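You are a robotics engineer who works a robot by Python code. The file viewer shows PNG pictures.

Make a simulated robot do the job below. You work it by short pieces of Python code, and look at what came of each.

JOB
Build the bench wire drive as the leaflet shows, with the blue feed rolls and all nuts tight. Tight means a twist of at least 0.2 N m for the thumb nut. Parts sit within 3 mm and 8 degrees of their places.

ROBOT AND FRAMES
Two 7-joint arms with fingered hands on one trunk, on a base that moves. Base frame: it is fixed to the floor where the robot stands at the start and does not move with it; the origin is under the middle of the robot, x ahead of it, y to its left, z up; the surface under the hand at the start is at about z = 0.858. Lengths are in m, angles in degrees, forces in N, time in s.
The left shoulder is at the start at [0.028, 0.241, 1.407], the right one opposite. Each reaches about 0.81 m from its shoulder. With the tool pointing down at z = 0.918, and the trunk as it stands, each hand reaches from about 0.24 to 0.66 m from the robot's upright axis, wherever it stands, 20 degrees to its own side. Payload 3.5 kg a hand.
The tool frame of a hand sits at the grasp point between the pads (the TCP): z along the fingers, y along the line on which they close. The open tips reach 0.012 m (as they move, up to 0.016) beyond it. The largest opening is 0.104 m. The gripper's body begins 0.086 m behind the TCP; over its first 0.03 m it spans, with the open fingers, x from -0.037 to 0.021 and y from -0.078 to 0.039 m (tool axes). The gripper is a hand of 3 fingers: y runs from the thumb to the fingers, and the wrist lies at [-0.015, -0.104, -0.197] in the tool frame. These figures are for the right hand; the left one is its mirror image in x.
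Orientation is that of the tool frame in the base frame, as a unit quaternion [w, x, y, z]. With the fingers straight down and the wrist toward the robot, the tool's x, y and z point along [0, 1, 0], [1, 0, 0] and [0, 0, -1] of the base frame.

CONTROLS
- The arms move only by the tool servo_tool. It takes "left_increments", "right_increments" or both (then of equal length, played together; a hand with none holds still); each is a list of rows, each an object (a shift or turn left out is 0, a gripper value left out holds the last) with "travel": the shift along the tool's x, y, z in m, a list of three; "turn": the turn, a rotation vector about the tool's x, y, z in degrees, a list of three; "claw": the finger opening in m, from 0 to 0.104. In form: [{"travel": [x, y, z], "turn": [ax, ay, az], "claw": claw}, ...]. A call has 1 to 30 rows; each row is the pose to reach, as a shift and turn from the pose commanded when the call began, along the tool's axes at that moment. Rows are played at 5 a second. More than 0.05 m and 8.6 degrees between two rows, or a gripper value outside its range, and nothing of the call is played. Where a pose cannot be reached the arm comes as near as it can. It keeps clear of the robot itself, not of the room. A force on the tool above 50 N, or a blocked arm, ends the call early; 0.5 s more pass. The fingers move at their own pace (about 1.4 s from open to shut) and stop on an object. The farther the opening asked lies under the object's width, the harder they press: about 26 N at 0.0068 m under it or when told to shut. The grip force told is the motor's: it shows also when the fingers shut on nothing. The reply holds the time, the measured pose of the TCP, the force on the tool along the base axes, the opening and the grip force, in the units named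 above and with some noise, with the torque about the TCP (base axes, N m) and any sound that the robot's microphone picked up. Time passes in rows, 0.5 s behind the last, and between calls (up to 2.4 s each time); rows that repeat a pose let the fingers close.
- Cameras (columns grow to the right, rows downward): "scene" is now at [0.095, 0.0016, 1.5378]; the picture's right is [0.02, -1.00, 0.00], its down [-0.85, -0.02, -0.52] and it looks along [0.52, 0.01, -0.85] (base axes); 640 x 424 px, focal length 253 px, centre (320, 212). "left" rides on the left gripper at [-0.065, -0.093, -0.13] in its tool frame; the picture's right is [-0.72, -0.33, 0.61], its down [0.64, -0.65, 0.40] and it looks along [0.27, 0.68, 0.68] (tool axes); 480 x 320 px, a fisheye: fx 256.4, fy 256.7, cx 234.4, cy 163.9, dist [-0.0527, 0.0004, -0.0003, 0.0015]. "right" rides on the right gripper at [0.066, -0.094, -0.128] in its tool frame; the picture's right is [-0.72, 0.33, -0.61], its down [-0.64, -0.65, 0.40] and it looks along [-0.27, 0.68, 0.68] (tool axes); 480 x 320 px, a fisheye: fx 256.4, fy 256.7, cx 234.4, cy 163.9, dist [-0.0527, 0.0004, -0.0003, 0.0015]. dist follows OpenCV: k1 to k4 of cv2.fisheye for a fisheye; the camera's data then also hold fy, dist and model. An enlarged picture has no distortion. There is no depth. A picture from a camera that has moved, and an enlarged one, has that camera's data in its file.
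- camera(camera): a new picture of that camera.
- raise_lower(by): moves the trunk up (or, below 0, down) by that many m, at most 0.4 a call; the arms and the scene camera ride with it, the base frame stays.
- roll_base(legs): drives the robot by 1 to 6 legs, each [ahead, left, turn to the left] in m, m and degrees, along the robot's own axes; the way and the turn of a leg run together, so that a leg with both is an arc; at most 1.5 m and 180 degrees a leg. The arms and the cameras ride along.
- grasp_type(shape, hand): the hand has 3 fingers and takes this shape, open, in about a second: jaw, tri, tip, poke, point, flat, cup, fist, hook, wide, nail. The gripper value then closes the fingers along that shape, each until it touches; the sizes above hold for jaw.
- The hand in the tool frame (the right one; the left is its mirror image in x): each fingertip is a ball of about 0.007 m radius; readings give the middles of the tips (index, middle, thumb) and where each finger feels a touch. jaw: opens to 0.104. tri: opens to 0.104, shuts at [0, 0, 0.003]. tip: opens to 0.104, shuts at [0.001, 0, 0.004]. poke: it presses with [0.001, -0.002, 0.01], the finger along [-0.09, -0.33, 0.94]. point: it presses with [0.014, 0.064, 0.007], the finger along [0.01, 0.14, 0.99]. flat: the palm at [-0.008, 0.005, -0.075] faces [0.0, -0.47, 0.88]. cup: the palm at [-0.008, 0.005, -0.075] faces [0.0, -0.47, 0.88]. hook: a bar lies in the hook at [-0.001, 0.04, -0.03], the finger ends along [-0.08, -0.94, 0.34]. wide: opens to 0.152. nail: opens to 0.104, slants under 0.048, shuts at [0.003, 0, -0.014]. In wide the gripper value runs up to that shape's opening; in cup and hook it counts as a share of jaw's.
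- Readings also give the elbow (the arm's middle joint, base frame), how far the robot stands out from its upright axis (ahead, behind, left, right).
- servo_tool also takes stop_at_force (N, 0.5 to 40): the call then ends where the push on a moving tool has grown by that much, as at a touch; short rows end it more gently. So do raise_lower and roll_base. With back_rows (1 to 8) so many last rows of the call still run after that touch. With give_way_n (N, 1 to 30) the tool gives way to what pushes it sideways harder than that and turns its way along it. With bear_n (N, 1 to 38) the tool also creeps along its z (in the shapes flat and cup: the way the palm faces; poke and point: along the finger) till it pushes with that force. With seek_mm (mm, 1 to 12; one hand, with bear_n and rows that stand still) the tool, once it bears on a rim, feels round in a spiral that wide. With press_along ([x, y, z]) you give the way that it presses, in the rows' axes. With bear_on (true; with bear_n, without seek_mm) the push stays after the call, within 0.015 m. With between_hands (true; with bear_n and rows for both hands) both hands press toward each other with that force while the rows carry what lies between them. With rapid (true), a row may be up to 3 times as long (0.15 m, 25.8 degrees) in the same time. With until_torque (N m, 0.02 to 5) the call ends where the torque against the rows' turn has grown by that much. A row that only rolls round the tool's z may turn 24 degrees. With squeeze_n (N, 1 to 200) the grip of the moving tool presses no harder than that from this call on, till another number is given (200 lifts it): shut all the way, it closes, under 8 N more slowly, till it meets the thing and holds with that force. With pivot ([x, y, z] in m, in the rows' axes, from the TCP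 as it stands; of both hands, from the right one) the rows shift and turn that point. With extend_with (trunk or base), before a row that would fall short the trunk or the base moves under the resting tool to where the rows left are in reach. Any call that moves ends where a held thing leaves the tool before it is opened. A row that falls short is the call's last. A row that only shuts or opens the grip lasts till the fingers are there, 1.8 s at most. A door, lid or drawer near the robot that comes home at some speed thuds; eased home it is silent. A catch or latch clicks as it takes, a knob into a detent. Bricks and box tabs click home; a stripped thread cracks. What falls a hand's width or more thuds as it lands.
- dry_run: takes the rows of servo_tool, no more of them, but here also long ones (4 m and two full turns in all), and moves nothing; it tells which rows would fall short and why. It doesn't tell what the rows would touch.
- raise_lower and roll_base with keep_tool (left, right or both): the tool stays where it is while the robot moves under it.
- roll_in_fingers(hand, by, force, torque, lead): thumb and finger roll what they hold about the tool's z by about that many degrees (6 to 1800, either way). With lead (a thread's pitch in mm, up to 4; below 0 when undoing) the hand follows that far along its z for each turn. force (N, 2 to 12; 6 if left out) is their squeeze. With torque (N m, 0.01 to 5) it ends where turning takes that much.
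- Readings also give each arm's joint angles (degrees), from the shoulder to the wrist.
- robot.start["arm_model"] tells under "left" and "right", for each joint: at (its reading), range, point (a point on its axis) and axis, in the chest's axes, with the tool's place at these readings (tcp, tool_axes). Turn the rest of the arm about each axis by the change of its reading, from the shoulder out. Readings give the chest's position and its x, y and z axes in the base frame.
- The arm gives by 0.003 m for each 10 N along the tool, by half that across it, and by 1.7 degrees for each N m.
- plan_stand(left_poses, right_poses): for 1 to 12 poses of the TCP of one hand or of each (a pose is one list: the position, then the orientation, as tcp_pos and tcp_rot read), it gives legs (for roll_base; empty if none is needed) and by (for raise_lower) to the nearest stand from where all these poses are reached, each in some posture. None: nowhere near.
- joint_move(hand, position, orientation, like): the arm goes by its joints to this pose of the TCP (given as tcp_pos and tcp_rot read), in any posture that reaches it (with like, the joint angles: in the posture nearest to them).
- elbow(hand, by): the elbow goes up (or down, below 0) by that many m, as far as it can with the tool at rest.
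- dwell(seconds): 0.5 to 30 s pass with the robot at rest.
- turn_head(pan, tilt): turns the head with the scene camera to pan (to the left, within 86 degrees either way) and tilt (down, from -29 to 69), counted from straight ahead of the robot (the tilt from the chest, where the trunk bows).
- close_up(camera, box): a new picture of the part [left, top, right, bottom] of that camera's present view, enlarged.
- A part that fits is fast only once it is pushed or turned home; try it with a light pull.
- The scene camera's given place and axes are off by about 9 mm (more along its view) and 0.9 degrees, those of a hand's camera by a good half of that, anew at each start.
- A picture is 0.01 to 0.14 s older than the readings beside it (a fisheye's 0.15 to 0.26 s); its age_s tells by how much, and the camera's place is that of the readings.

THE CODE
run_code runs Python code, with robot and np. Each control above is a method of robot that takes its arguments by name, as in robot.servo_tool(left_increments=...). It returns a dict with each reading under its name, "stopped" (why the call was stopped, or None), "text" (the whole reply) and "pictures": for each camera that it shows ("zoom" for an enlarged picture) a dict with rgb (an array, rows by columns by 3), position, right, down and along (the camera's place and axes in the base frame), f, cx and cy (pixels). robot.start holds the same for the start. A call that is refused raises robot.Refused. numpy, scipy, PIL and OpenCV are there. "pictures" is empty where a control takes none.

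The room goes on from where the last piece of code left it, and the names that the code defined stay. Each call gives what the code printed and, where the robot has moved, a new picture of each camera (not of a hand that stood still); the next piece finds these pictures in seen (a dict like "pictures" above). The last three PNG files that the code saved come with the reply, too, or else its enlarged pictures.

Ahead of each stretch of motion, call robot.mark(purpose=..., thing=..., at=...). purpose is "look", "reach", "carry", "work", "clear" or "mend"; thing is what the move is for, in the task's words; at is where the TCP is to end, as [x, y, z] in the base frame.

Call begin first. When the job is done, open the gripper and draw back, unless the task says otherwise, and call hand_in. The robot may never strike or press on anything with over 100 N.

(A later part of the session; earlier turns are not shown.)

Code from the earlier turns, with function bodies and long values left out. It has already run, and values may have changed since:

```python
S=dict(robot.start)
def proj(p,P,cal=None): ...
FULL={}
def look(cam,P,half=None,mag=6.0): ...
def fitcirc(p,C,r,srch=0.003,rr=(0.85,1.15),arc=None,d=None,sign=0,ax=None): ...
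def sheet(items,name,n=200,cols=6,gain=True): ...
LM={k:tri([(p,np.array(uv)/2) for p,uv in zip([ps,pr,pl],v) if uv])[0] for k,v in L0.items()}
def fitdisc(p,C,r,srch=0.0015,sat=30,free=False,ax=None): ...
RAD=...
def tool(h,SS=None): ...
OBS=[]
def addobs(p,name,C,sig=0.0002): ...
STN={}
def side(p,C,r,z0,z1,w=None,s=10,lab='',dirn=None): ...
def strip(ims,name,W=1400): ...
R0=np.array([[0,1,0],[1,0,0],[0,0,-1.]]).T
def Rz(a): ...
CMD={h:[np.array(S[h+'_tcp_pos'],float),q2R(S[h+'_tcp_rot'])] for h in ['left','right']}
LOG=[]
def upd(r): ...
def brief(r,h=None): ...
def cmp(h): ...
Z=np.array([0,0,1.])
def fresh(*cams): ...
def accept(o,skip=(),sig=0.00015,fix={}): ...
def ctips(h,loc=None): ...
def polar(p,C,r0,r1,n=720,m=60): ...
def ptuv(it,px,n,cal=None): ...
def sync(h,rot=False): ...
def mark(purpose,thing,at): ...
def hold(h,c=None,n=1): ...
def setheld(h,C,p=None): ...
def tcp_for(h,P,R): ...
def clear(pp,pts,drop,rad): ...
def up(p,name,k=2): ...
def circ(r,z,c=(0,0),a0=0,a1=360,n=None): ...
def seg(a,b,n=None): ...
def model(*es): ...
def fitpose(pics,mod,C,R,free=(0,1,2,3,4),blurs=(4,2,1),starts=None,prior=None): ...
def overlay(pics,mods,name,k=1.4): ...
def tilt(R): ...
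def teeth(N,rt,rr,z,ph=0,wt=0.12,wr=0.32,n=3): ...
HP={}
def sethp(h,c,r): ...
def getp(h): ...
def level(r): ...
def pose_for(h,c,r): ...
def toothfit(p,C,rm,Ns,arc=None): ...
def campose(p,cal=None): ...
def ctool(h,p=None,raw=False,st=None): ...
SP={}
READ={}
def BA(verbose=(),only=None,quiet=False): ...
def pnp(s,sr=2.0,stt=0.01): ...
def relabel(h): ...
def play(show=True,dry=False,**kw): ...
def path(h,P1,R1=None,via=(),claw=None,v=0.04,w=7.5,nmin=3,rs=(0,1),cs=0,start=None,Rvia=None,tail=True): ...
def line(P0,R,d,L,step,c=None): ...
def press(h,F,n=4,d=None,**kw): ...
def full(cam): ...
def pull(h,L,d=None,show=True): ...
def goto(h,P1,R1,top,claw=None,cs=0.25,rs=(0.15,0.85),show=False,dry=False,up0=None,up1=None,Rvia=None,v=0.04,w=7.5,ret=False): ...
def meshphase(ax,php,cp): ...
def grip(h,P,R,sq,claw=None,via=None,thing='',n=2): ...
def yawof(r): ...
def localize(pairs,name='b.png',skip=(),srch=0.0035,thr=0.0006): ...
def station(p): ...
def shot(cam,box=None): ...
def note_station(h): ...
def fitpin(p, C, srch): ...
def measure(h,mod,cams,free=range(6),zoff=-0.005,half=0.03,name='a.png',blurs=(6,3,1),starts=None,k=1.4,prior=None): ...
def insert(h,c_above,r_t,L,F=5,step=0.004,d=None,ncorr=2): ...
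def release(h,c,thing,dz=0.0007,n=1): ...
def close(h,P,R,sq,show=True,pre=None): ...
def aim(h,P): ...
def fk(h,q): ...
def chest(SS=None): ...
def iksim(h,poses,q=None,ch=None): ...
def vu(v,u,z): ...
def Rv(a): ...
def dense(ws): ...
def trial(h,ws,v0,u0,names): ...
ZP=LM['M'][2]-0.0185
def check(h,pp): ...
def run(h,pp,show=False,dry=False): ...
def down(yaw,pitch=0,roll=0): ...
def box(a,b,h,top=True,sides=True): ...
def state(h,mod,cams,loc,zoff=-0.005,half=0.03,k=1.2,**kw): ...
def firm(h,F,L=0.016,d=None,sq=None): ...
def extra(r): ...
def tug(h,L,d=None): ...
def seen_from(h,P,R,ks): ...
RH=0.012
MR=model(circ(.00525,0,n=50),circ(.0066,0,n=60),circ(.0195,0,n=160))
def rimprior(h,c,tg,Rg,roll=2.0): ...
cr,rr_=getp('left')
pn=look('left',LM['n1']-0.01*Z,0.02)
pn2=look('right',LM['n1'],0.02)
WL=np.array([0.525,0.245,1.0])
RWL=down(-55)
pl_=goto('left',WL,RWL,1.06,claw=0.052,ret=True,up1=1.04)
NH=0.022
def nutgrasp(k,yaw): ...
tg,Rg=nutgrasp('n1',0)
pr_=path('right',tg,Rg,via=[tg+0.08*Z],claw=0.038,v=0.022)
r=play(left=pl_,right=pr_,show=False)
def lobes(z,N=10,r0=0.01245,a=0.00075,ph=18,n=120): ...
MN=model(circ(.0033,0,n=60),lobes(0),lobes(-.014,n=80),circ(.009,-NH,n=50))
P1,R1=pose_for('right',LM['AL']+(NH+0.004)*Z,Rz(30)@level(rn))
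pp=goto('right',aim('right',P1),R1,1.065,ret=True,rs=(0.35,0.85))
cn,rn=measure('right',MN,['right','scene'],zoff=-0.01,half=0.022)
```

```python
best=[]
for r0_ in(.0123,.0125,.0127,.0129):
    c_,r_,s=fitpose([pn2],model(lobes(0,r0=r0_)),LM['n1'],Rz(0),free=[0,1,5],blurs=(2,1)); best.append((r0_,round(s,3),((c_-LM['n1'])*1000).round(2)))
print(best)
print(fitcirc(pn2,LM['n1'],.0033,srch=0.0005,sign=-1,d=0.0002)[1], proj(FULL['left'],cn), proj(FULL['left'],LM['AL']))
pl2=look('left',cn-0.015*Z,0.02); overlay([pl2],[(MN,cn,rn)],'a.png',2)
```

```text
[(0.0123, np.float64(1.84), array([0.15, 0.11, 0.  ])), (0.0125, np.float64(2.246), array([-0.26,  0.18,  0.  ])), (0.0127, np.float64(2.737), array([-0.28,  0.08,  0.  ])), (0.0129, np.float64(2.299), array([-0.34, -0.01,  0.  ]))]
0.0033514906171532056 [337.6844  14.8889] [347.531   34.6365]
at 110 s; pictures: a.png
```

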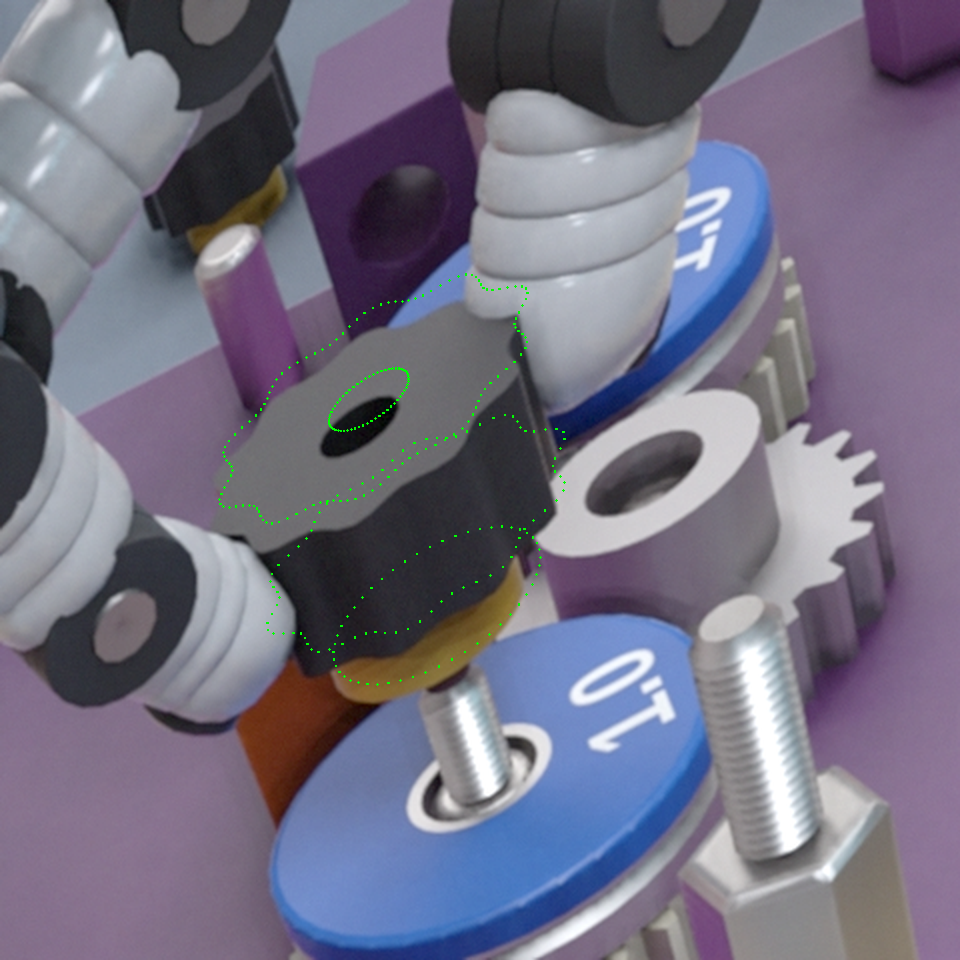

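```python
MN=model(circ(.00335,0,n=60),lobes(0,r0=.0127),lobes(-.014,r0=.0127,n=80))
HP['right']=(HP['right'][0]+np.array([-0.066,0.0935,0.13])*0.0022/0.13,HP['right'][1])
cn,rn=measure('right',MN,['right','left','scene'],zoff=-0.012,half=0.02,blurs=(4,2,1),k=1.2)
print('off',((cn-NH*rn[:,2]-LM['AL'])*1000).round(2))
overlay([pl2],[(MN,cn,rn),(model(circ(.0085,-.021)),cn,rn),(model(circ(.0019,0),circ(.003,-.011)),LM['AL'],np.eye(3))],'c.png',2)
```

```text
part [0.4412 0.0385 0.9798] moved in hand [-0.52 -0.    0.36] tilt [ 0.34 -0.33] yaw 31.24 score 7.99
in hand [ 0.34 -1.75 -2.71] tilt (np.float64(0.09), np.float64(-0.39))
off [ 0.9  -2.2   3.91]
at 110 s; pictures: a.png, c.png
```

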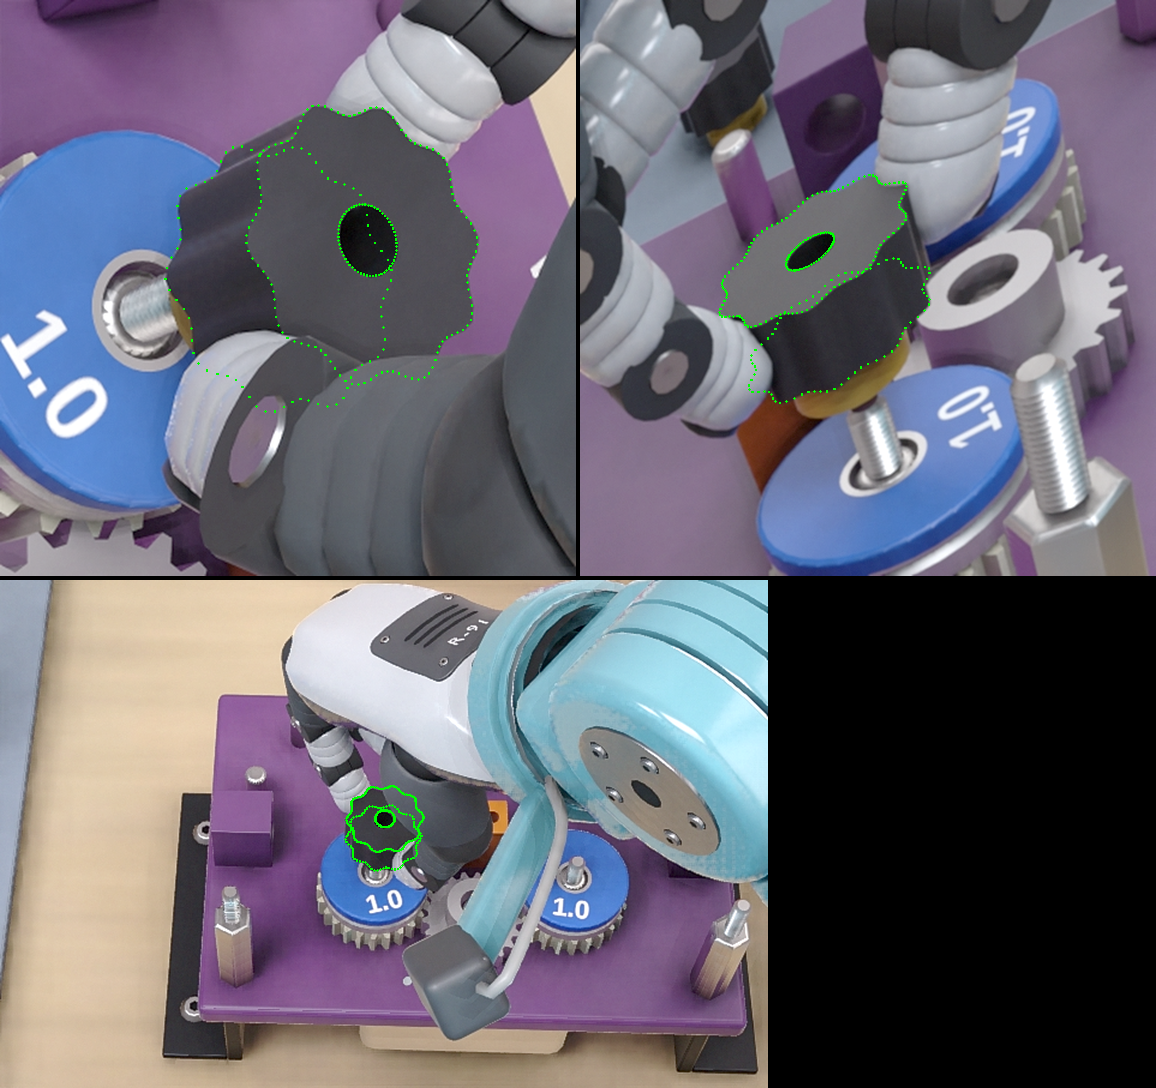

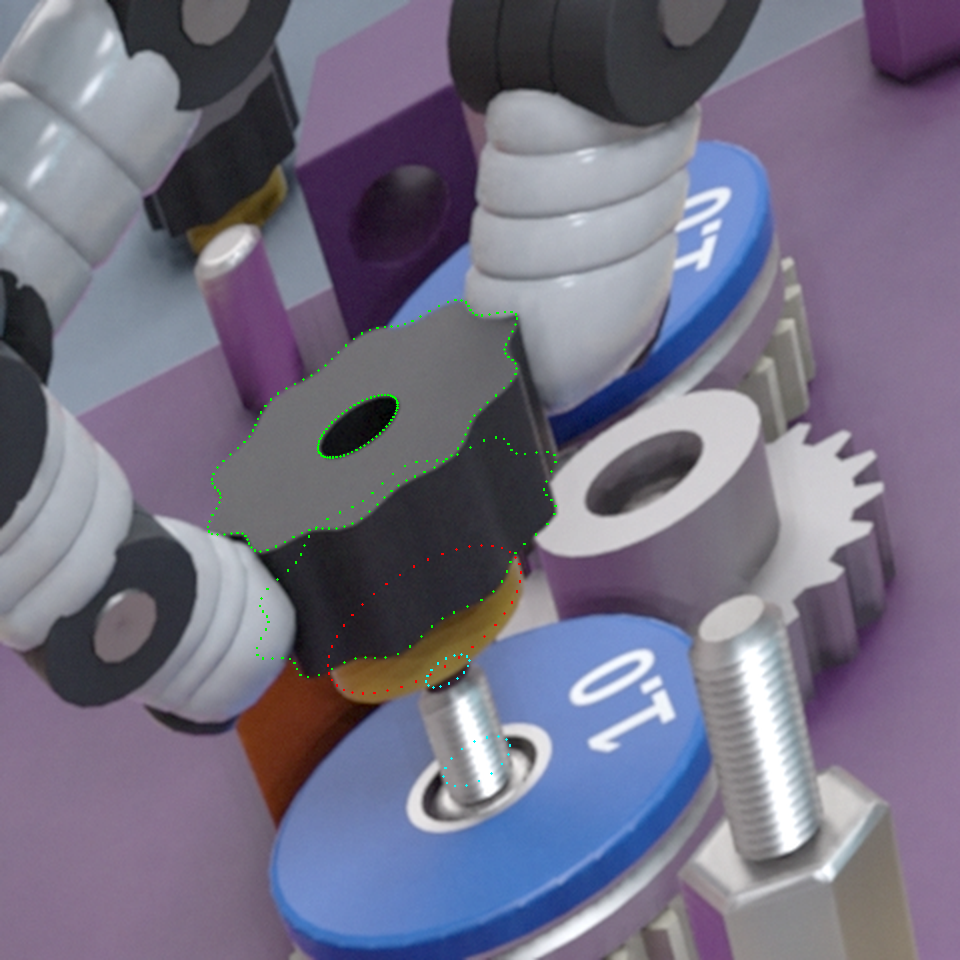

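```python
insert('right',LM['AL']+(NH+0.001)*Z,level(rn),0.014,F=3,step=0.002)
LOCB={'right':['AR','SL','r2','r1'],'left':['SL','r1','r2'],'scene':['SL','r1','r2','w2']}
cn,rn=state('right',MN,['right','left','scene'],LOCB,zoff=-0.012,half=0.02,blurs=(4,2,1),k=1.0)
print('off',((cn-NH*rn[:,2]-LM['AL'])*1000).round(2))
```

```text
t 112.8 tcp [0.4438, 0.0411, 0.9645] F [-1.4, -1.3, 2.0] T [-0.02, 0.04, -0.04] part [0.4409 0.0392 0.9653] | stopped in row 9 (right hand): the force on the tool changed by as much as was asked; the commanded pose now lies on the row's line, as far along as the tool got of 9 []
rms mm 0.115 n 308 cost 434 dof 650 bad: []
right est-cmd [-1.18  0.45 -1.3 ] [-0.02  0.   -0.04] stn rot [ 0.1   0.   -0.02]
left est-cmd [ 0.18 -0.47 -0.87] [ 0.1  -0.12  0.2 ] stn rot [-0.03  0.17 -0.01]
part [0.4405 0.0407 0.9662] moved in hand [-0.4  -0.25  0.32] tilt [ 0.09 -0.03] yaw 28.95 score 8.52
in hand [ 0.33 -2.23 -3.03] tilt (np.float64(0.42), np.float64(-0.26))
off [ 0.25 -0.07 -9.64]
at 113 s; pictures: scene, right, b.png, a.png
```

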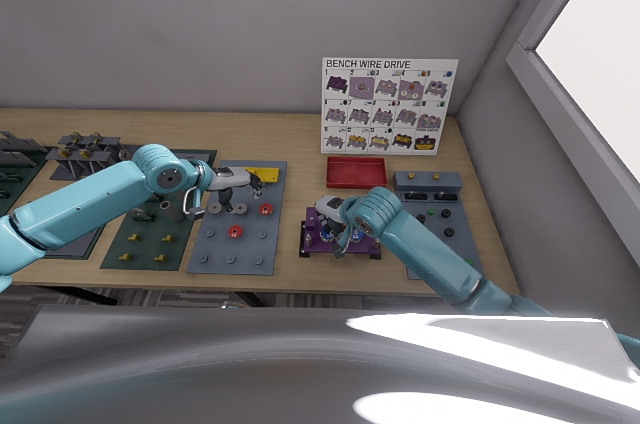

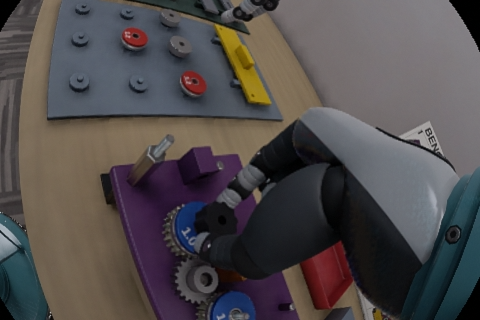

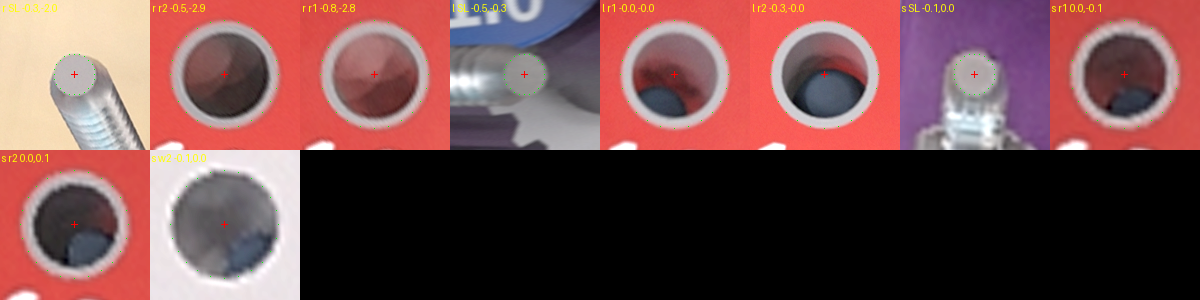

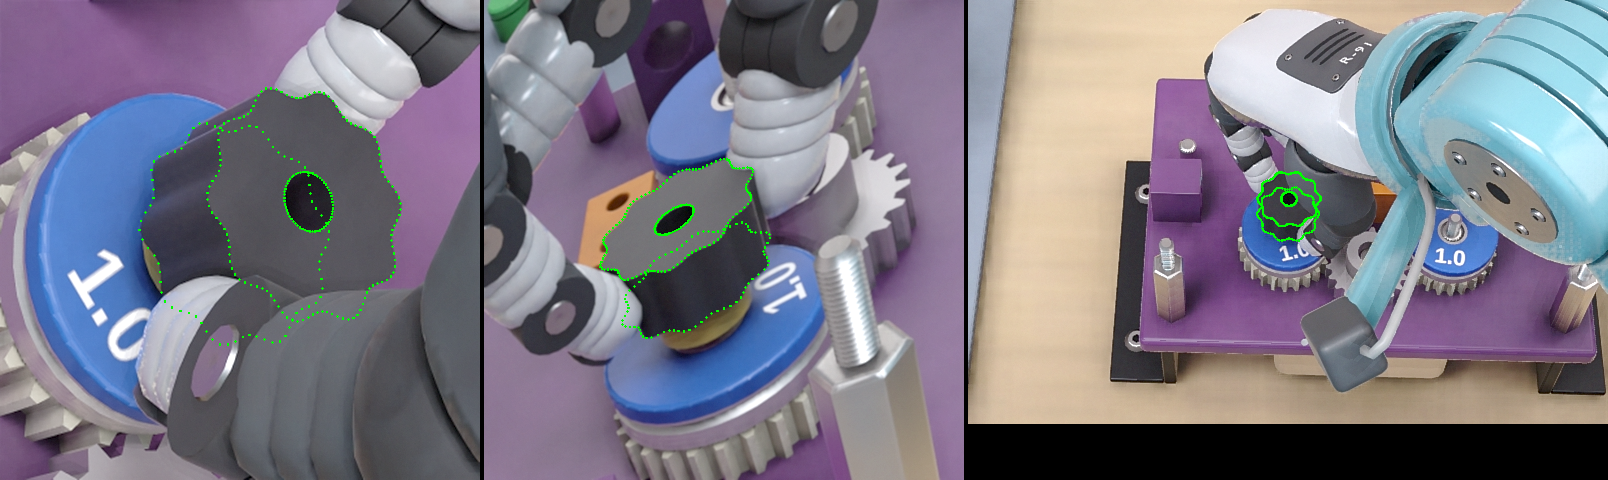

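```python
mark('work','thumb nut',CMD['right'][0]-0.003*Z)
r=upd(robot.roll_in_fingers(hand='right',by=1500,lead=1.0,torque=0.3)); brief(r,'right')
CMD['right']=list(tool('right'))
localize(LOCB)
def nutpose(c0,cams=('right','left','scene'),name='a.png'):
    ps=[look(cm,c0-0.012*Z,0.02) for cm in cams]
    c_,r_,s=fitpose(ps,MN,c0,Rz(0),free=[0,1,2,5],blurs=(6,3,1),starts=[[0,0,0,a] for a in(0,9,18,27)]); overlay(ps,[(MN,c_,r_)],name,1.0); return c_,r_,s
cn,rn,s=nutpose(np.r_[LM['AL'][:2],ZP+0.044+0.001]); print('above roll',(cn[2]-NH-ZP-0.022)*1000,yawof(rn),s)
```

```text
clock: 182.7
   right_tcp_pos: [0.4517, 0.0471, 0.9605]
   right_tcp_rot: [0.001, -0.127, 0.992, -0.002]
   right_force: [0.7, -0.1, -0.3]
   right_mean force: [1.24, -0.14, -0.08]
   right_wrist_torque: [0.0, 0.02, -0.01]
   right_opening: 0.0321
   right_finger_force: 0.1
   right_shape: tip
   right_fingertips: [[0.0002, 0.0251, 0.0041], [-0.008, -0.0033, -0.0476], [0.001, -0.0242, 0.0032]]
   right_joint angles: [37.4, 6.6, -45.2, 68.0, 64.8, -83.0, -78.3]
   stops so far: 1
   fingers rolled: 972.0
   strokes: 23
rms mm 0.278 n 319 cost 676 dof 675 bad: [('right', 596, 'AR', np.float64(2.3)), ('right', 597, 'SL', np.float64(2.04)), ('right', 598, 'r2', np.float64(2.96)), ('right', 599, 'r1', np.float64(1.51))]
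drop right r2 2.96
rms mm 0.193 n 318 cost 568 dof 673 bad: [('right', 596, 'AR', np.float64(2.51)), ('right', 597, 'SL', np.float64(1.18))]
drop right AR 2.51
rms mm 0.118 n 317 cost 488 dof 671 bad: [('right', 597, 'SL', np.float64(0.53))]
right est-cmd [ 3.38 -0.58 -1.23] [ 0.03  0.14 -0.02] stn rot [-0.06  0.01  0.16]
left est-cmd [ 0.14 -0.4  -0.87] [ 0.08 -0.09  0.19] stn rot [-0.02  0.18 -0.02]
above roll -2.260163012978468 13.769539621156591 4.821088471329981
at 183 s; pictures: scene, right, b.png, a.png
```

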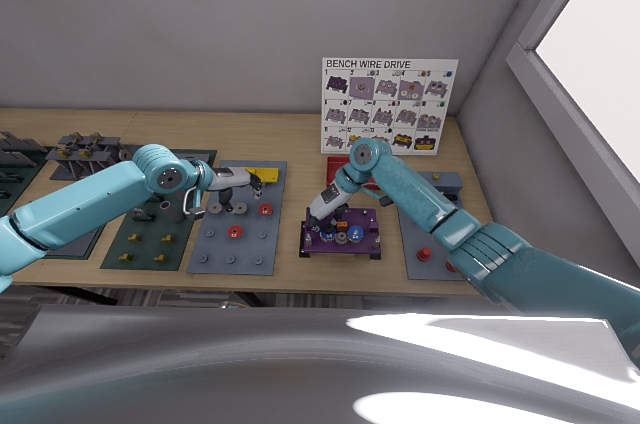

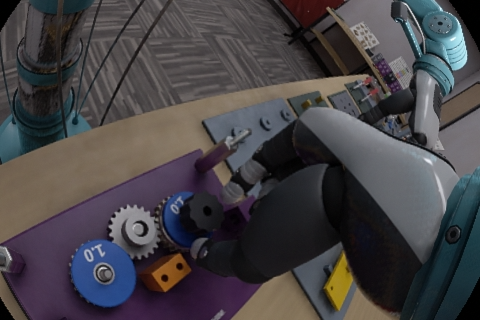

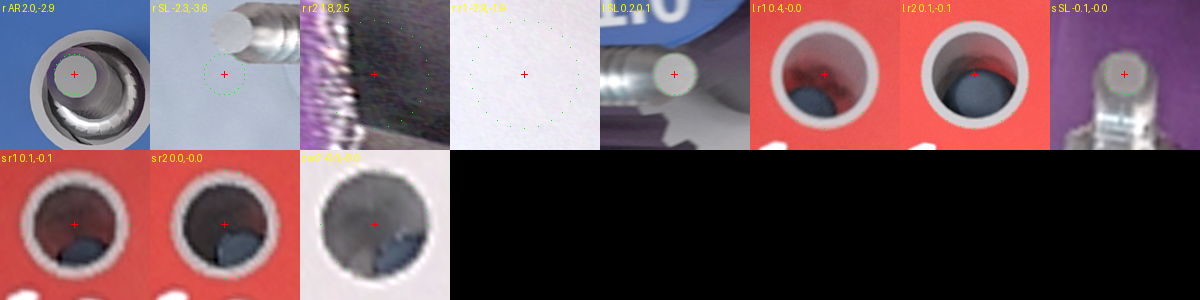

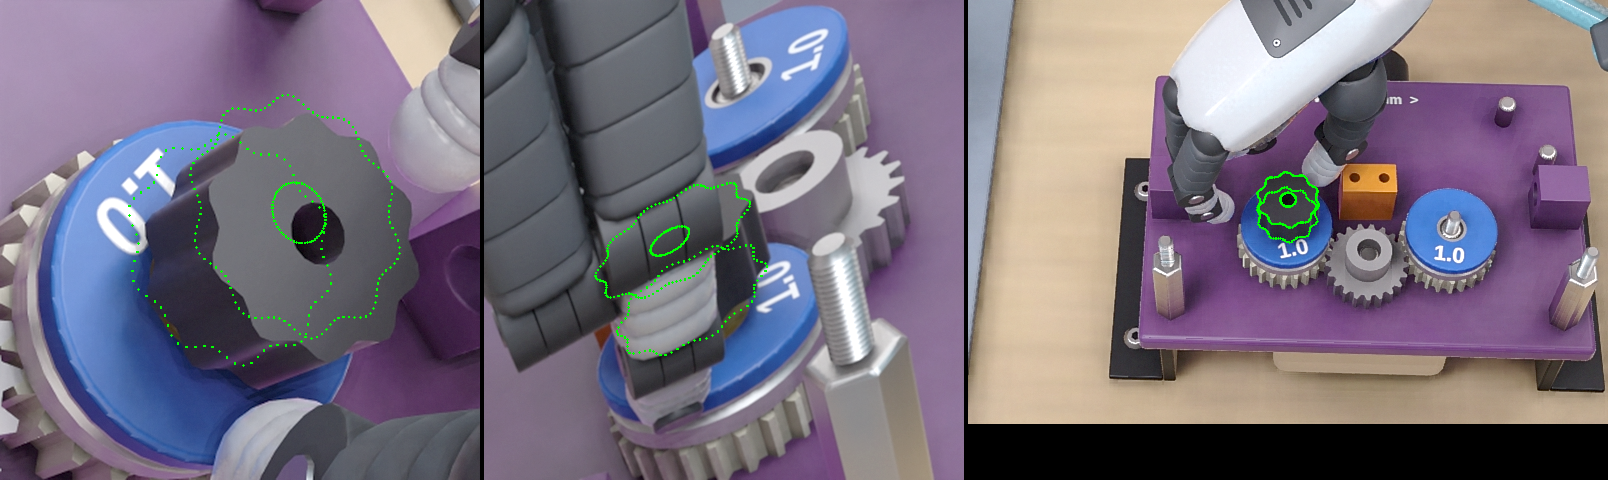

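```python
print(LOG[-1]['text']); print({k:v for k,v in LOG[-1].items() if not k.startswith(('left','right','text'))})
s_=station(FULL['right']); OBS[:]=[o_ for o_ in OBS if station(o_['p'])!=s_]; STN.pop(s_,None); READ.pop(s_,None)
ps=[look('scene',cn-0.012*Z,0.02),look('left',cn-0.012*Z,0.02)]
C0=np.r_[LM['AL'][:2]+np.array([0.0002,0]),ZP+0.044]
for a in(0,12,24):
    c_,r_,s=fitpose(ps[:1],MN,C0,Rz(a),free=[2,5],blurs=(4,2,1),starts=[[0,0],[2,0]]); print((c_-C0)*1000,yawof(r_),s)
overlay(ps,[(MN,c_,r_)],'a.png',1.8)
```

```text
clock: 182.7
left_tcp_pos: [0.5246, 0.2445, 0.9991]
left_tcp_rot: [0.005, 0.954, 0.298, 0.0]
left_force: [0.6, -0.6, -0.3]
left_mean force: [-0.13, -0.01, -0.1]
left_wrist_torque: [-0.02, 0.03, 0.06]
left_opening: 0.0506
left_finger_force: 0.1
left_shape: jaw
left_fingertips: [[-0.0059, 0.0333, 0.0044], [0.0117, 0.0332, 0.0042], [0.001, -0.0345, 0.0031]]
left_joint angles: [33.5, 50.1, -54.4, 102.7, 57.2, -47.3, -4.1]
left_elbow: [0.2921, 0.5469, 1.2353]
right_tcp_pos: [0.4517, 0.0471, 0.9605]
right_tcp_rot: [0.001, -0.127, 0.992, -0.002]
right_force: [0.7, -0.1, -0.3]
right_mean force: [1.24, -0.14, -0.08]
right_wrist_torque: [0.0, 0.02, -0.01]
right_opening: 0.0321
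right_finger_force: 0.1
right_shape: tip
right_fingertips: [[0.0002, 0.0251, 0.0041], [-0.008, -0.0033, -0.0476], [0.001, -0.0242, 0.0032]]
right_joint angles: [37.4, 6.6, -45.2, 68.0, 64.8, -83.0, -78.3]
right_elbow: [0.24, -0.1735, 1.1761]
trunk travel left (down, up): [-0.503, 0.251]
robot x, y, heading: [0.062, 0.12, -9.5]
stands out: [0.508, 0.24, 0.533, 0.33]
chest position: [0.0712, 0.1181, 1.4085]
chest axes: [[0.9864, -0.1629, -0.0219], [0.163, 0.9866, 0.0], [0.0216, -0.0036, 0.9998]]
head pan, tilt: [1.3, 58.7]
stops so far: 1
fingers rolled: 972.0
strokes: 23
{'stopped': None, 'clock': 182.7, 'trunk travel left (down, up)': [-0.503, 0.251], 'robot x, y, heading': [0.062, 0.12, -9.5], 'stands out': [0.508, 0.24, 0.533, 0.33], 'chest position': [0.0712, 0.1181, 1.4085], 'chest axes': [[0.9864, -0.1629, -0.0219], [0.163, 0.9866, 0.0], [0.0216, -0.0036, 0.9998]], 'head pan, tilt': [1.3, 58.7], 'stops so far': 1, 'fingers rolled': 972.0, 'strokes': 23}
[ 0.      0.     -0.3384] 13.480242428183555 2.6185484983337775
[ 0.      0.     -0.3374] 13.47944053541869 2.618550309790014
[ 0.      0.     -0.3433] 13.479772260552268 2.618527513095048
at 183 s; pictures: a.png
```

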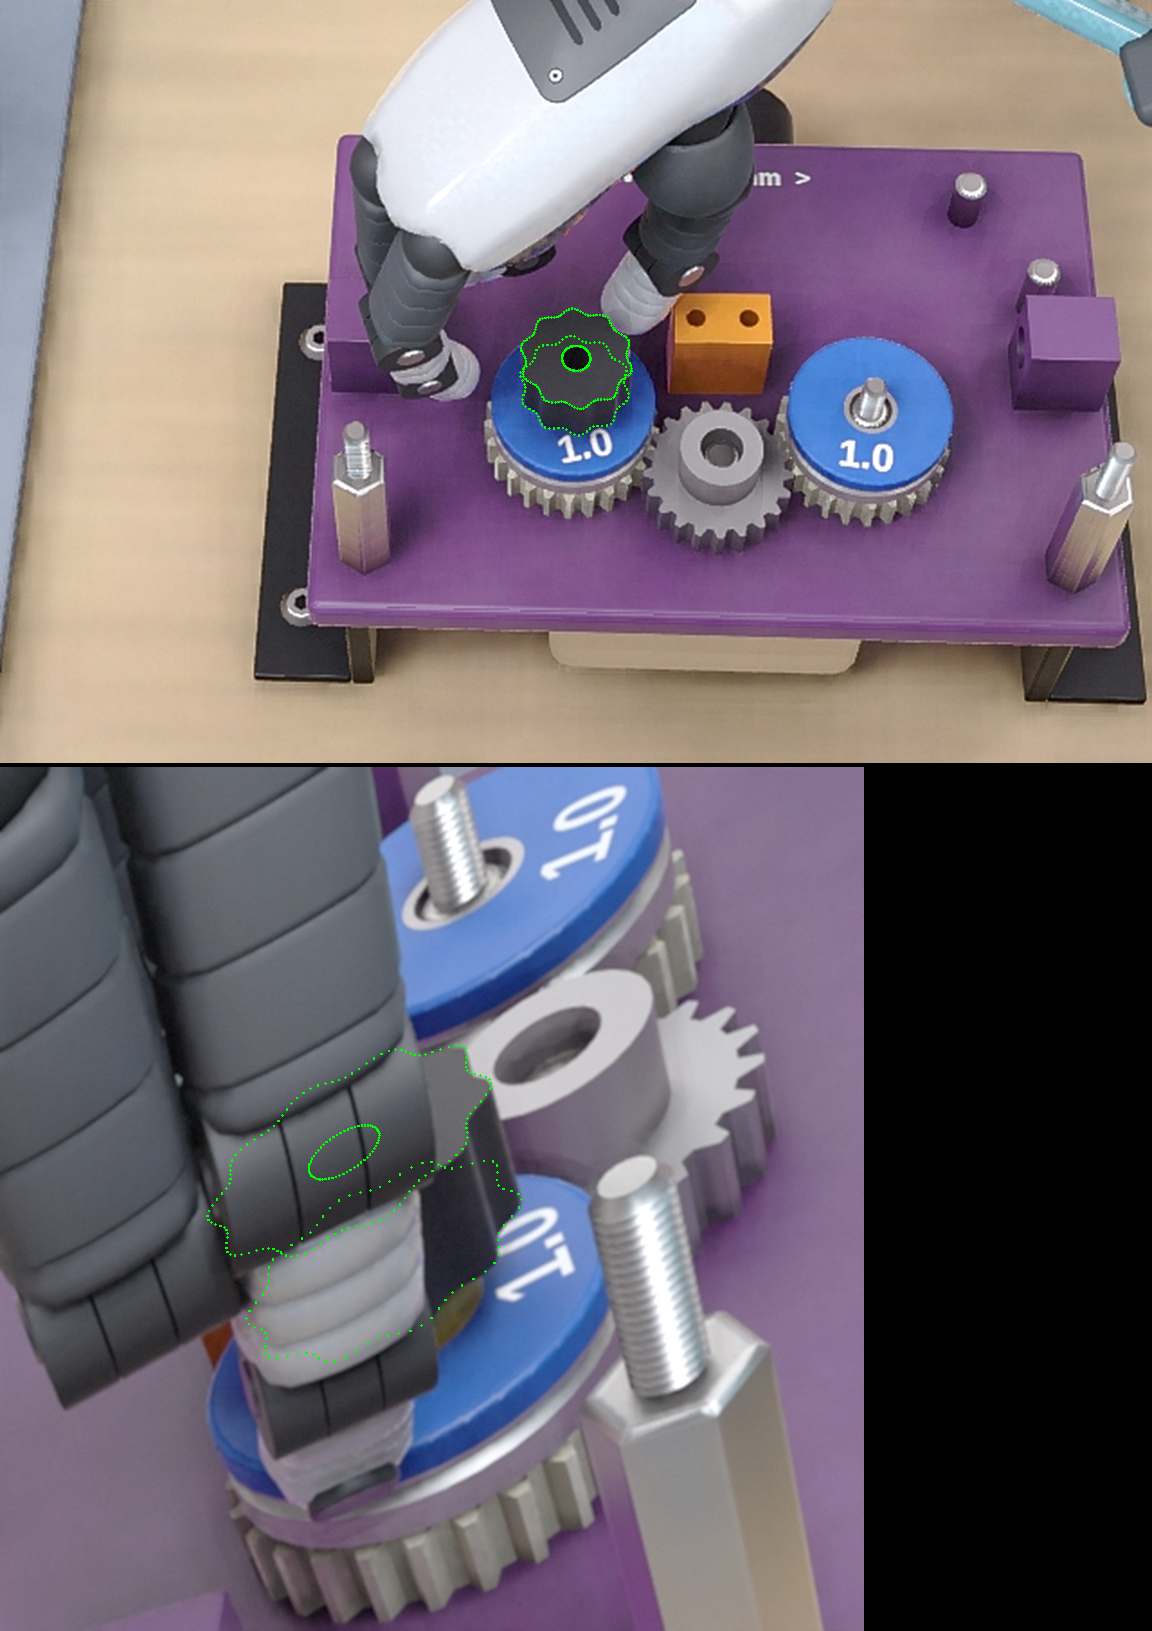

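```python
r=upd(robot.dwell(seconds=0.5)); brief(r,'right')
CMD['right']=list(tool('right'))
o=localize({'right':['AR','SL','SR'],'left':['SL','r1','r2'],'scene':['SL','AR','r1','r2']},srch=0.005)
cn,rn,s=nutpose(C0,cams=('right','scene')); print((cn-C0)*1000,yawof(rn),s)
relabel('right'); print('nut in tool',CMD['right'][1].T@(cn-CMD['right'][0])*1000, yawof(CMD['right'][1]@R0.T))
```

```text
clock: 183.2
   right_tcp_pos: [0.4516, 0.0472, 0.9605]
   right_tcp_rot: [0.001, -0.127, 0.992, -0.002]
   right_force: [-0.4, -0.1, -0.6]
   right_mean force: [0.04, 0.27, 0.03]
   right_wrist_torque: [0.02, 0.02, 0.04]
   right_opening: 0.0321
   right_finger_force: 0.0
   right_shape: tip
   right_fingertips: [[0.0002, 0.0251, 0.0041], [-0.008, -0.0033, -0.0476], [0.001, -0.0242, 0.0032]]
   right_joint angles: [37.4, 6.6, -45.2, 68.0, 64.8, -83.0, -78.3]
   stops so far: 1
rms mm 0.218 n 324 cost 585 dof 685 bad: [('right', 615, 'AR', np.float64(1.49)), ('right', 616, 'SL', np.float64(2.99))]
drop right SL 2.99
rms mm 0.115 n 323 cost 482 dof 683 bad: []
right est-cmd [-0.25  1.05 -1.24] [0.2  0.14 0.15] stn rot [0.14 0.08 0.06]
left est-cmd [ 0.2  -0.39 -0.87] [ 0.09 -0.1   0.18] stn rot [-0.02  0.18 -0.01]
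[-0.2264 -0.079  -0.0463] 12.944620567373812 6.058695702365203
nut in tool [12.7005 -4.4472 -4.2548] 104.74215544259695
at 183 s; pictures: scene, b.png, a.png
```

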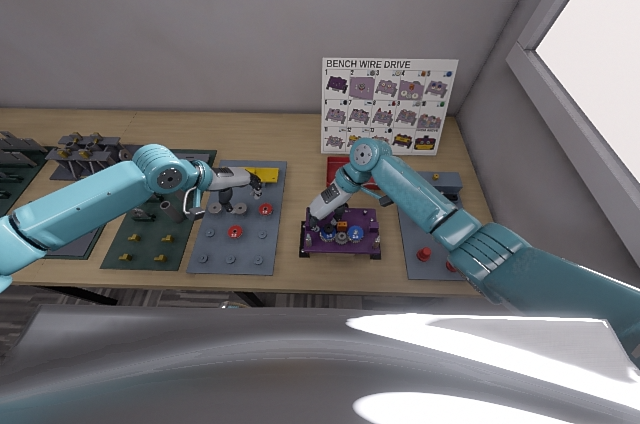

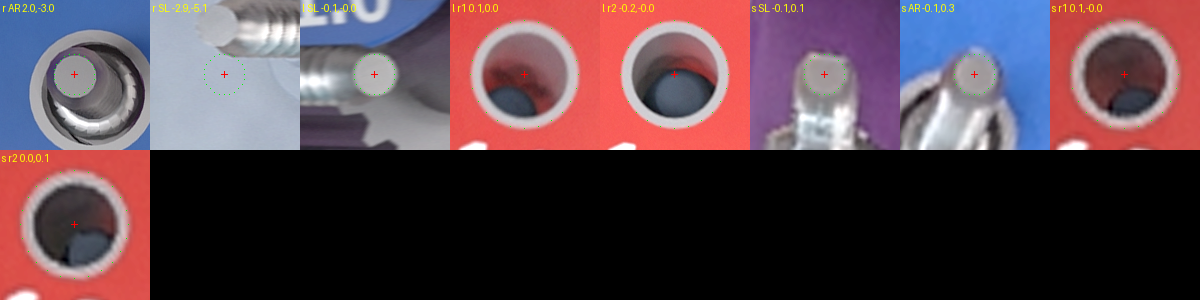

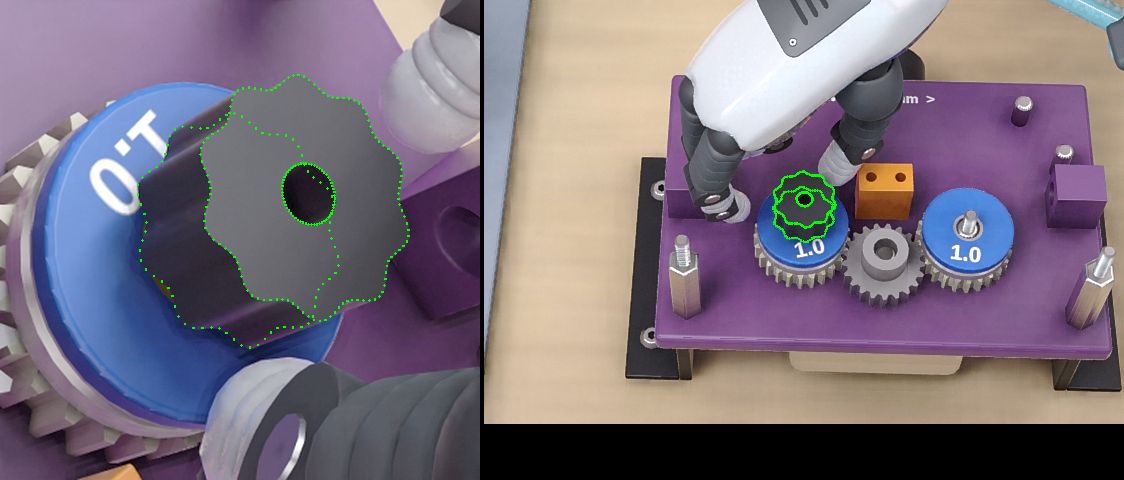

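```python
it=[x for x in o if x[4].startswith('r SL')][0]
C2,r_,s=fitdisc(it[0],LM['SL']+np.array([0,-0.006,0]),RAD['SL'],srch=0.005,sat=12); sheet([(it[0],C2,r_,0.007,'SL')],'b.png',n=200,cols=1); addobs(it[0],'SL',C2,0.0002)
import time; t0=time.time(); BA(['AL','AR','SL','SR','n2','ap1']); print(time.time()-t0)
ZP=LM['M'][2]-0.0185; C0=np.r_[LM['AL'][:2],ZP+0.044]
cn,rn,s=nutpose(C0,cams=('right','scene')); print((cn-C0)*1000,yawof(rn),s)
relabel('right'); print('nut in tool',CMD['right'][1].T@(cn-CMD['right'][0])*1000, yawof(CMD['right'][1]@R0.T))
for s in list(READ)[-14:]:
    print(s[0],np.degrees(STN[s][:3]).round(2),(STN[s][3:]*1000).round(2),((READ[s]-ctool(s[0],SP[s])[0])*1000).round(2),READ[s])
```

```text
rms mm 0.244 n 324 cost 441 dof 685 bad: [('right', 616, 'SL', np.float64(3.9))]
scene [-0.132 -0.107 -0.143] [ 3.4   8.56 -4.88] sd [0.05 0.04 0.04] [0.48 0.59 0.51]
left [ 0.504 -0.814  0.176] [ 2.65 -0.51  1.65] sd [0.05 0.05 0.04] [0.31 0.27 0.38]
right [-0.285  0.094 -0.385] [ 6.67 -3.97  5.04] sd [0.05 0.05 0.04] [0.3  0.27 0.36]
AL [0.441  0.0401 0.9536] [0.21 0.19 0.42]
AR [ 0.4291 -0.031   0.9536] [0.21 0.18 0.42]
SL [0.4184 0.0946 0.9859] [0.22 0.2  0.41]
SR [ 0.3897 -0.0751  0.9859] [0.2  0.18 0.42]
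n2 [ 0.4237 -0.3179  0.8792] [0.36 0.34 0.5 ]
ap1 [ 0.5663 -0.2445  0.8921] [0.81 0.65 1.1 ]
0.8758964538574219
[-0.6752 -0.1139  0.807 ] 13.084401387110002 5.871199045854617
nut in tool [12.6047 -3.9253 -4.3722] 104.95143727799058
right [ 0.01 -0.08 -0.06] [-0.44 -0.01  0.39] [0.39 0.56 2.66] [0.455  0.0011 0.9506]
left [-0.07  0.   -0.05] [-0.26  0.78  0.71] [-0.39  0.69  0.09] [0.4963 0.2285 0.988 ]
left [-0.07  0.04 -0.03] [ 0.77  0.9  -0.55] [0.22 0.16 0.56] [0.4972 0.2277 0.879 ]
right [0.01 0.04 0.05] [ 0.71 -0.68 -0.51] [0.17 0.79 0.83] [ 0.4246 -0.2336  1.0418]
left [-0.03  0.03 -0.01] [-0.64  0.27 -0.05] [-1.17 -0.21 -0.06] [0.4411 0.037  0.9702]
left [ 0.02 -0.05 -0.02] [-0.93  1.44 -1.04] [-0.43 -0.43 -1.3 ] [0.5218 0.3784 0.8774]
left [0.05 0.12 0.03] [ 1.52  0.05 -0.3 ] [ 0.42  1.16 -1.01] [ 0.431  -0.0305  0.9684]
left [-0.03  0.1   0.09] [ 0.58  0.54 -1.41] [0.07 0.05 0.08] [0.5251 0.2454 1.0003]
right [ 0.06  0.05 -0.02] [ 0.73 -0.58 -0.76] [-0.02 -0.07  1.59] [ 0.4248 -0.2351  0.8779]
right [-0.01 -0.   -0.01] [ 0.5  -0.37 -0.11] [0.41 0.48 1.11] [ 0.4259 -0.2348  0.8779]
right [ 0.04 -0.02 -0.03] [ 0.89 -0.92 -0.69] [ 0.67  0.5  -0.05] [0.4437 0.0387 0.977 ]
right [ 0.06  0.02 -0.03] [-0.01 -0.91 -0.25] [1.07 0.45 1.25] [0.4438 0.0411 0.9645]
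left [-0.01  0.06  0.02] [0.79 0.14 0.52] [-0.79 -0.38 -0.13] [0.5244 0.2445 0.9992]
right [ 0.2  -0.01 -0.14] [ 0.73 -2.24 -0.63] [0.05 0.21 0.68] [0.4516 0.0472 0.9605]
at 183 s; pictures: b.png, a.png
```

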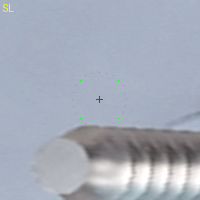

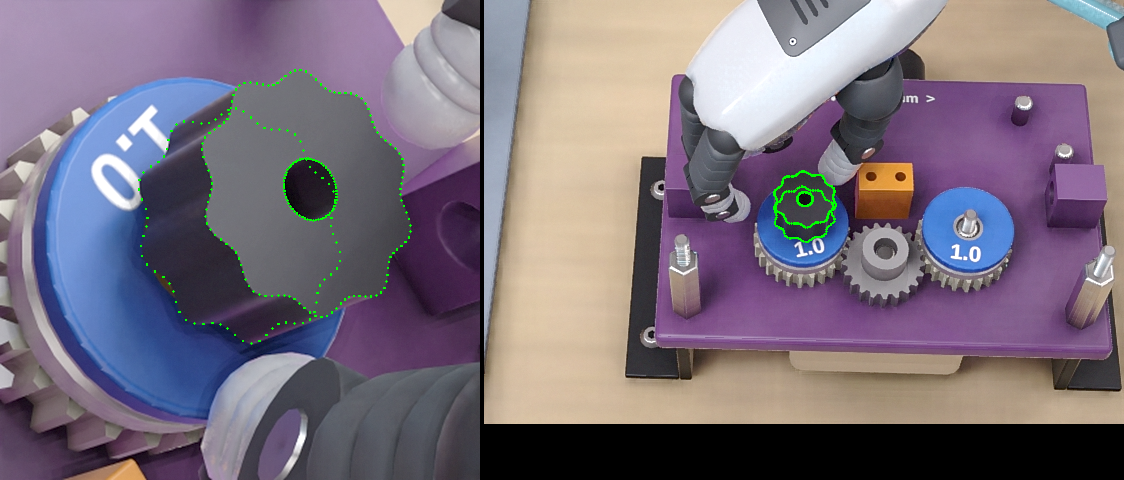

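```python
OBS.pop(); BA(quiet=True); relabel('right')
cn,rn,s=nutpose(C0,cams=('right','scene')); print((cn-C0)*1000,yawof(rn),s)
cn=np.r_[LM['AL'][:2],cn[2]]
def tighten(h,cn,y0,y1,T=0.3,step=4):
    n=int(abs(y1-y0)/step); t0,Rc=CMD[h]; loc=Rc.T@(cn-t0); rows=[]
    for i in range(1,n+1):
        R=Rz((y1-y0)*i/n)@Rc; rows.append((cn-R@loc,R,None))
    check(h,rows); r=play(**{h:rows},until_torque=T,show=False)
    print('turned to',round(yawof(tool(h)[1]@R0.T),1),'F',S[h+'_force'],'T',S[h+'_wrist_torque'],'tips',S[h+'_fingertips'],r['stopped'],extra(r)); return r
Rg=down(103,1); tg=cn-0.0055*Z-Rg@np.array([0,-0.0004,0.0035])
mark('work','thumb nut',tg)
play(right=path('right',tg,Rg,claw=0.037,v=0.008,nmin=4),show=False); print(S['right_force'])
close('right',tg,Rg,18)
full('right'); overlay([look('right',cn-0.01*Z,0.025)],[(MN,cn,rn)],'b.png')
```

```text
rms mm 0.112 n 323 cost 362 dof 683 bad: []
[-0.1299 -0.1045  0.0394] 12.882459135861643 6.02560829634238
[-0.8, 0.0, -1.1]
grip 0.0214 8.8 F [-0.8, 0.3, -0.9] tips [[0.002, 0.0168, 0.0041], [-0.0077, -0.0038, -0.0514], [0.0013, -0.0179, 0.0027]] touch [[-0.0007, 0.0131, 0.0045], None, [0.0005, -0.0133, 0.0029]] None
at 186 s; pictures: scene, right, a.png, b.png
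```

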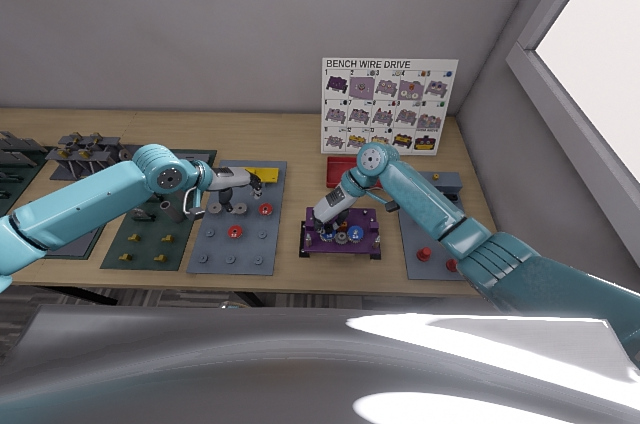

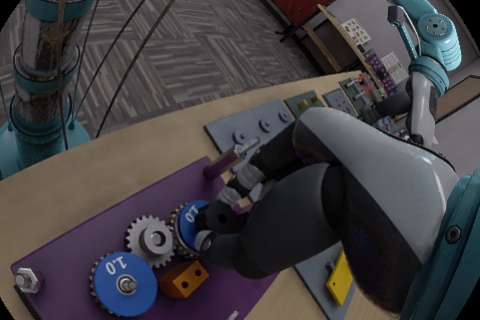

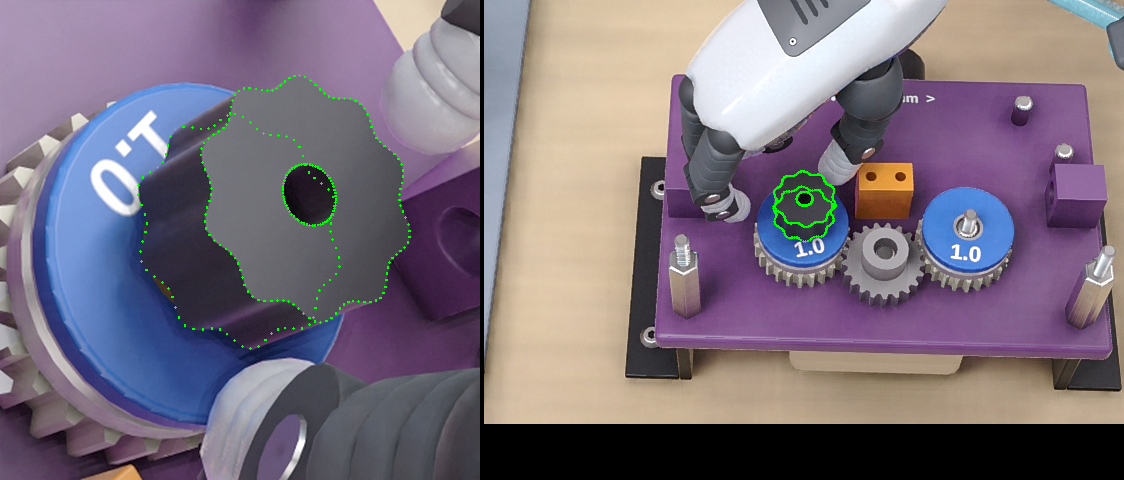

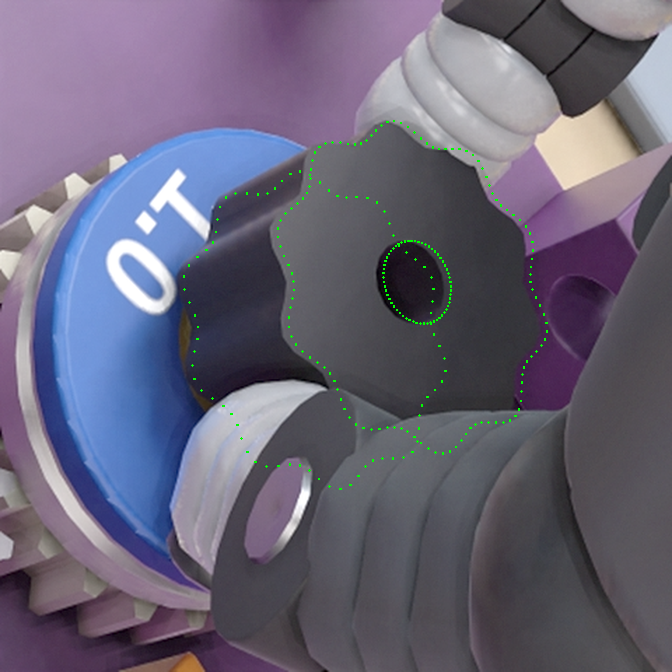

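```python
r=tighten('right',cn,103,3,T=0.3); print(S['right_finger_force'],S['right_opening'])
fresh('right','scene')
c_,r_,s=nutpose(cn,cams=('right','scene')); print((c_-C0)*1000,yawof(r_),s)
```

```text
check right: elbow u -0.161 z 1.107 ik err 0.0 end q [ -0.  -6. -31. 104. -17. -69.  18.] margin [ 66.  17. 104.  40. 100.  34. 100.]
turned to 68.8 F [-0.2, 0.3, -0.4] T [0.03, 0.0, 0.27] tips [[0.0003, 0.0146, 0.004], [-0.0077, -0.002, -0.0588], [-0.0048, -0.0183, 0.0009]] stopped in row 10 (right hand): the torque grew by the amount asked; the commanded pose is now the measured one []
17.8 0.0189
[ 0.7797 -0.2506 -1.6497] 11.481410669795805 3.9557934150046346
at 188 s; pictures: scene, right, a.png
```

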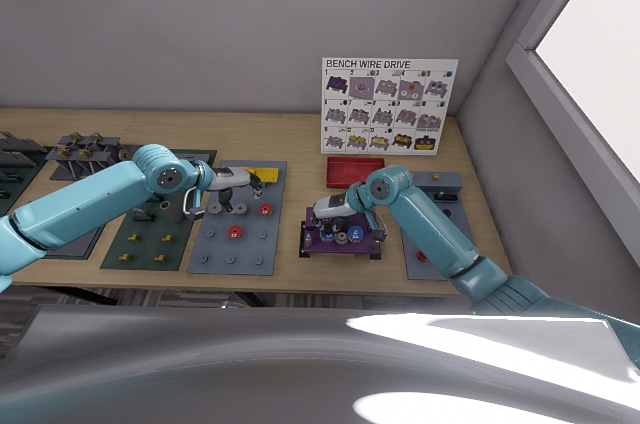

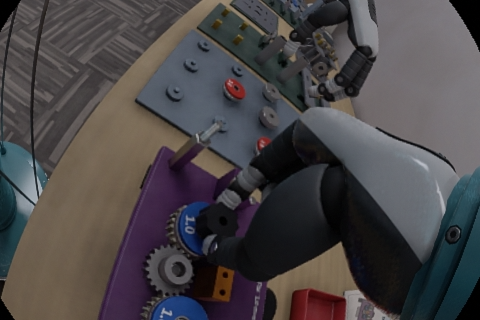

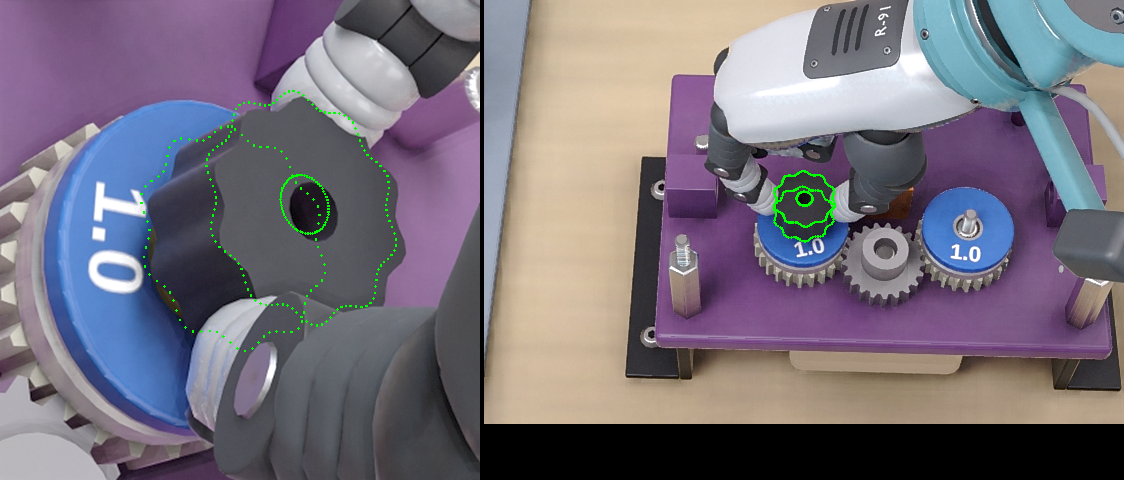

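```python
release('right',0.037,'thumb nut',dz=0.0003,n=2)
tg,Rg=nutgrasp('n3',0)
pp=goto('right',aim('right',tg),Rg,1.06,claw=0.038,ret=True,up1=1.0,rs=(0.12,0.6)); clear(pp,['SR','AR'],0.012,0.04)
mark('reach','thumb nut',tg); run('right',pp)
o=localize({'right':['n3','k1','z1','n2']}); relabel('right'); print((CMD['right'][0]-tg)*1000)
```

```text
released [0.4397, 0.0403, 0.9619] [-0.2, -0.5, 0.4] 0.0373 None
clear AR 64.0
  check right: elbow u -0.225 z 1.130 ik err 0.2 end q [  9.  21. -10.  79.  25. -46.  -6.] margin [ 73.  36. 108.  33. 116.  36. 131.]
right 23 rows t 194.7 [0.4799, -0.2487, 0.8775] F [-0.6, -0.2, 0.3] open 0.0374 0.0 ['stops so far: 1']
rms mm 0.112 n 325 cost 367 dof 690 bad: []
right est-cmd [0.95 0.16 0.59] [-0.26 -0.02 -0.13] stn rot [-0.    0.05  0.03]
[0.7177 1.9072 0.5862]
at 195 s; pictures: scene, right, b.png
```

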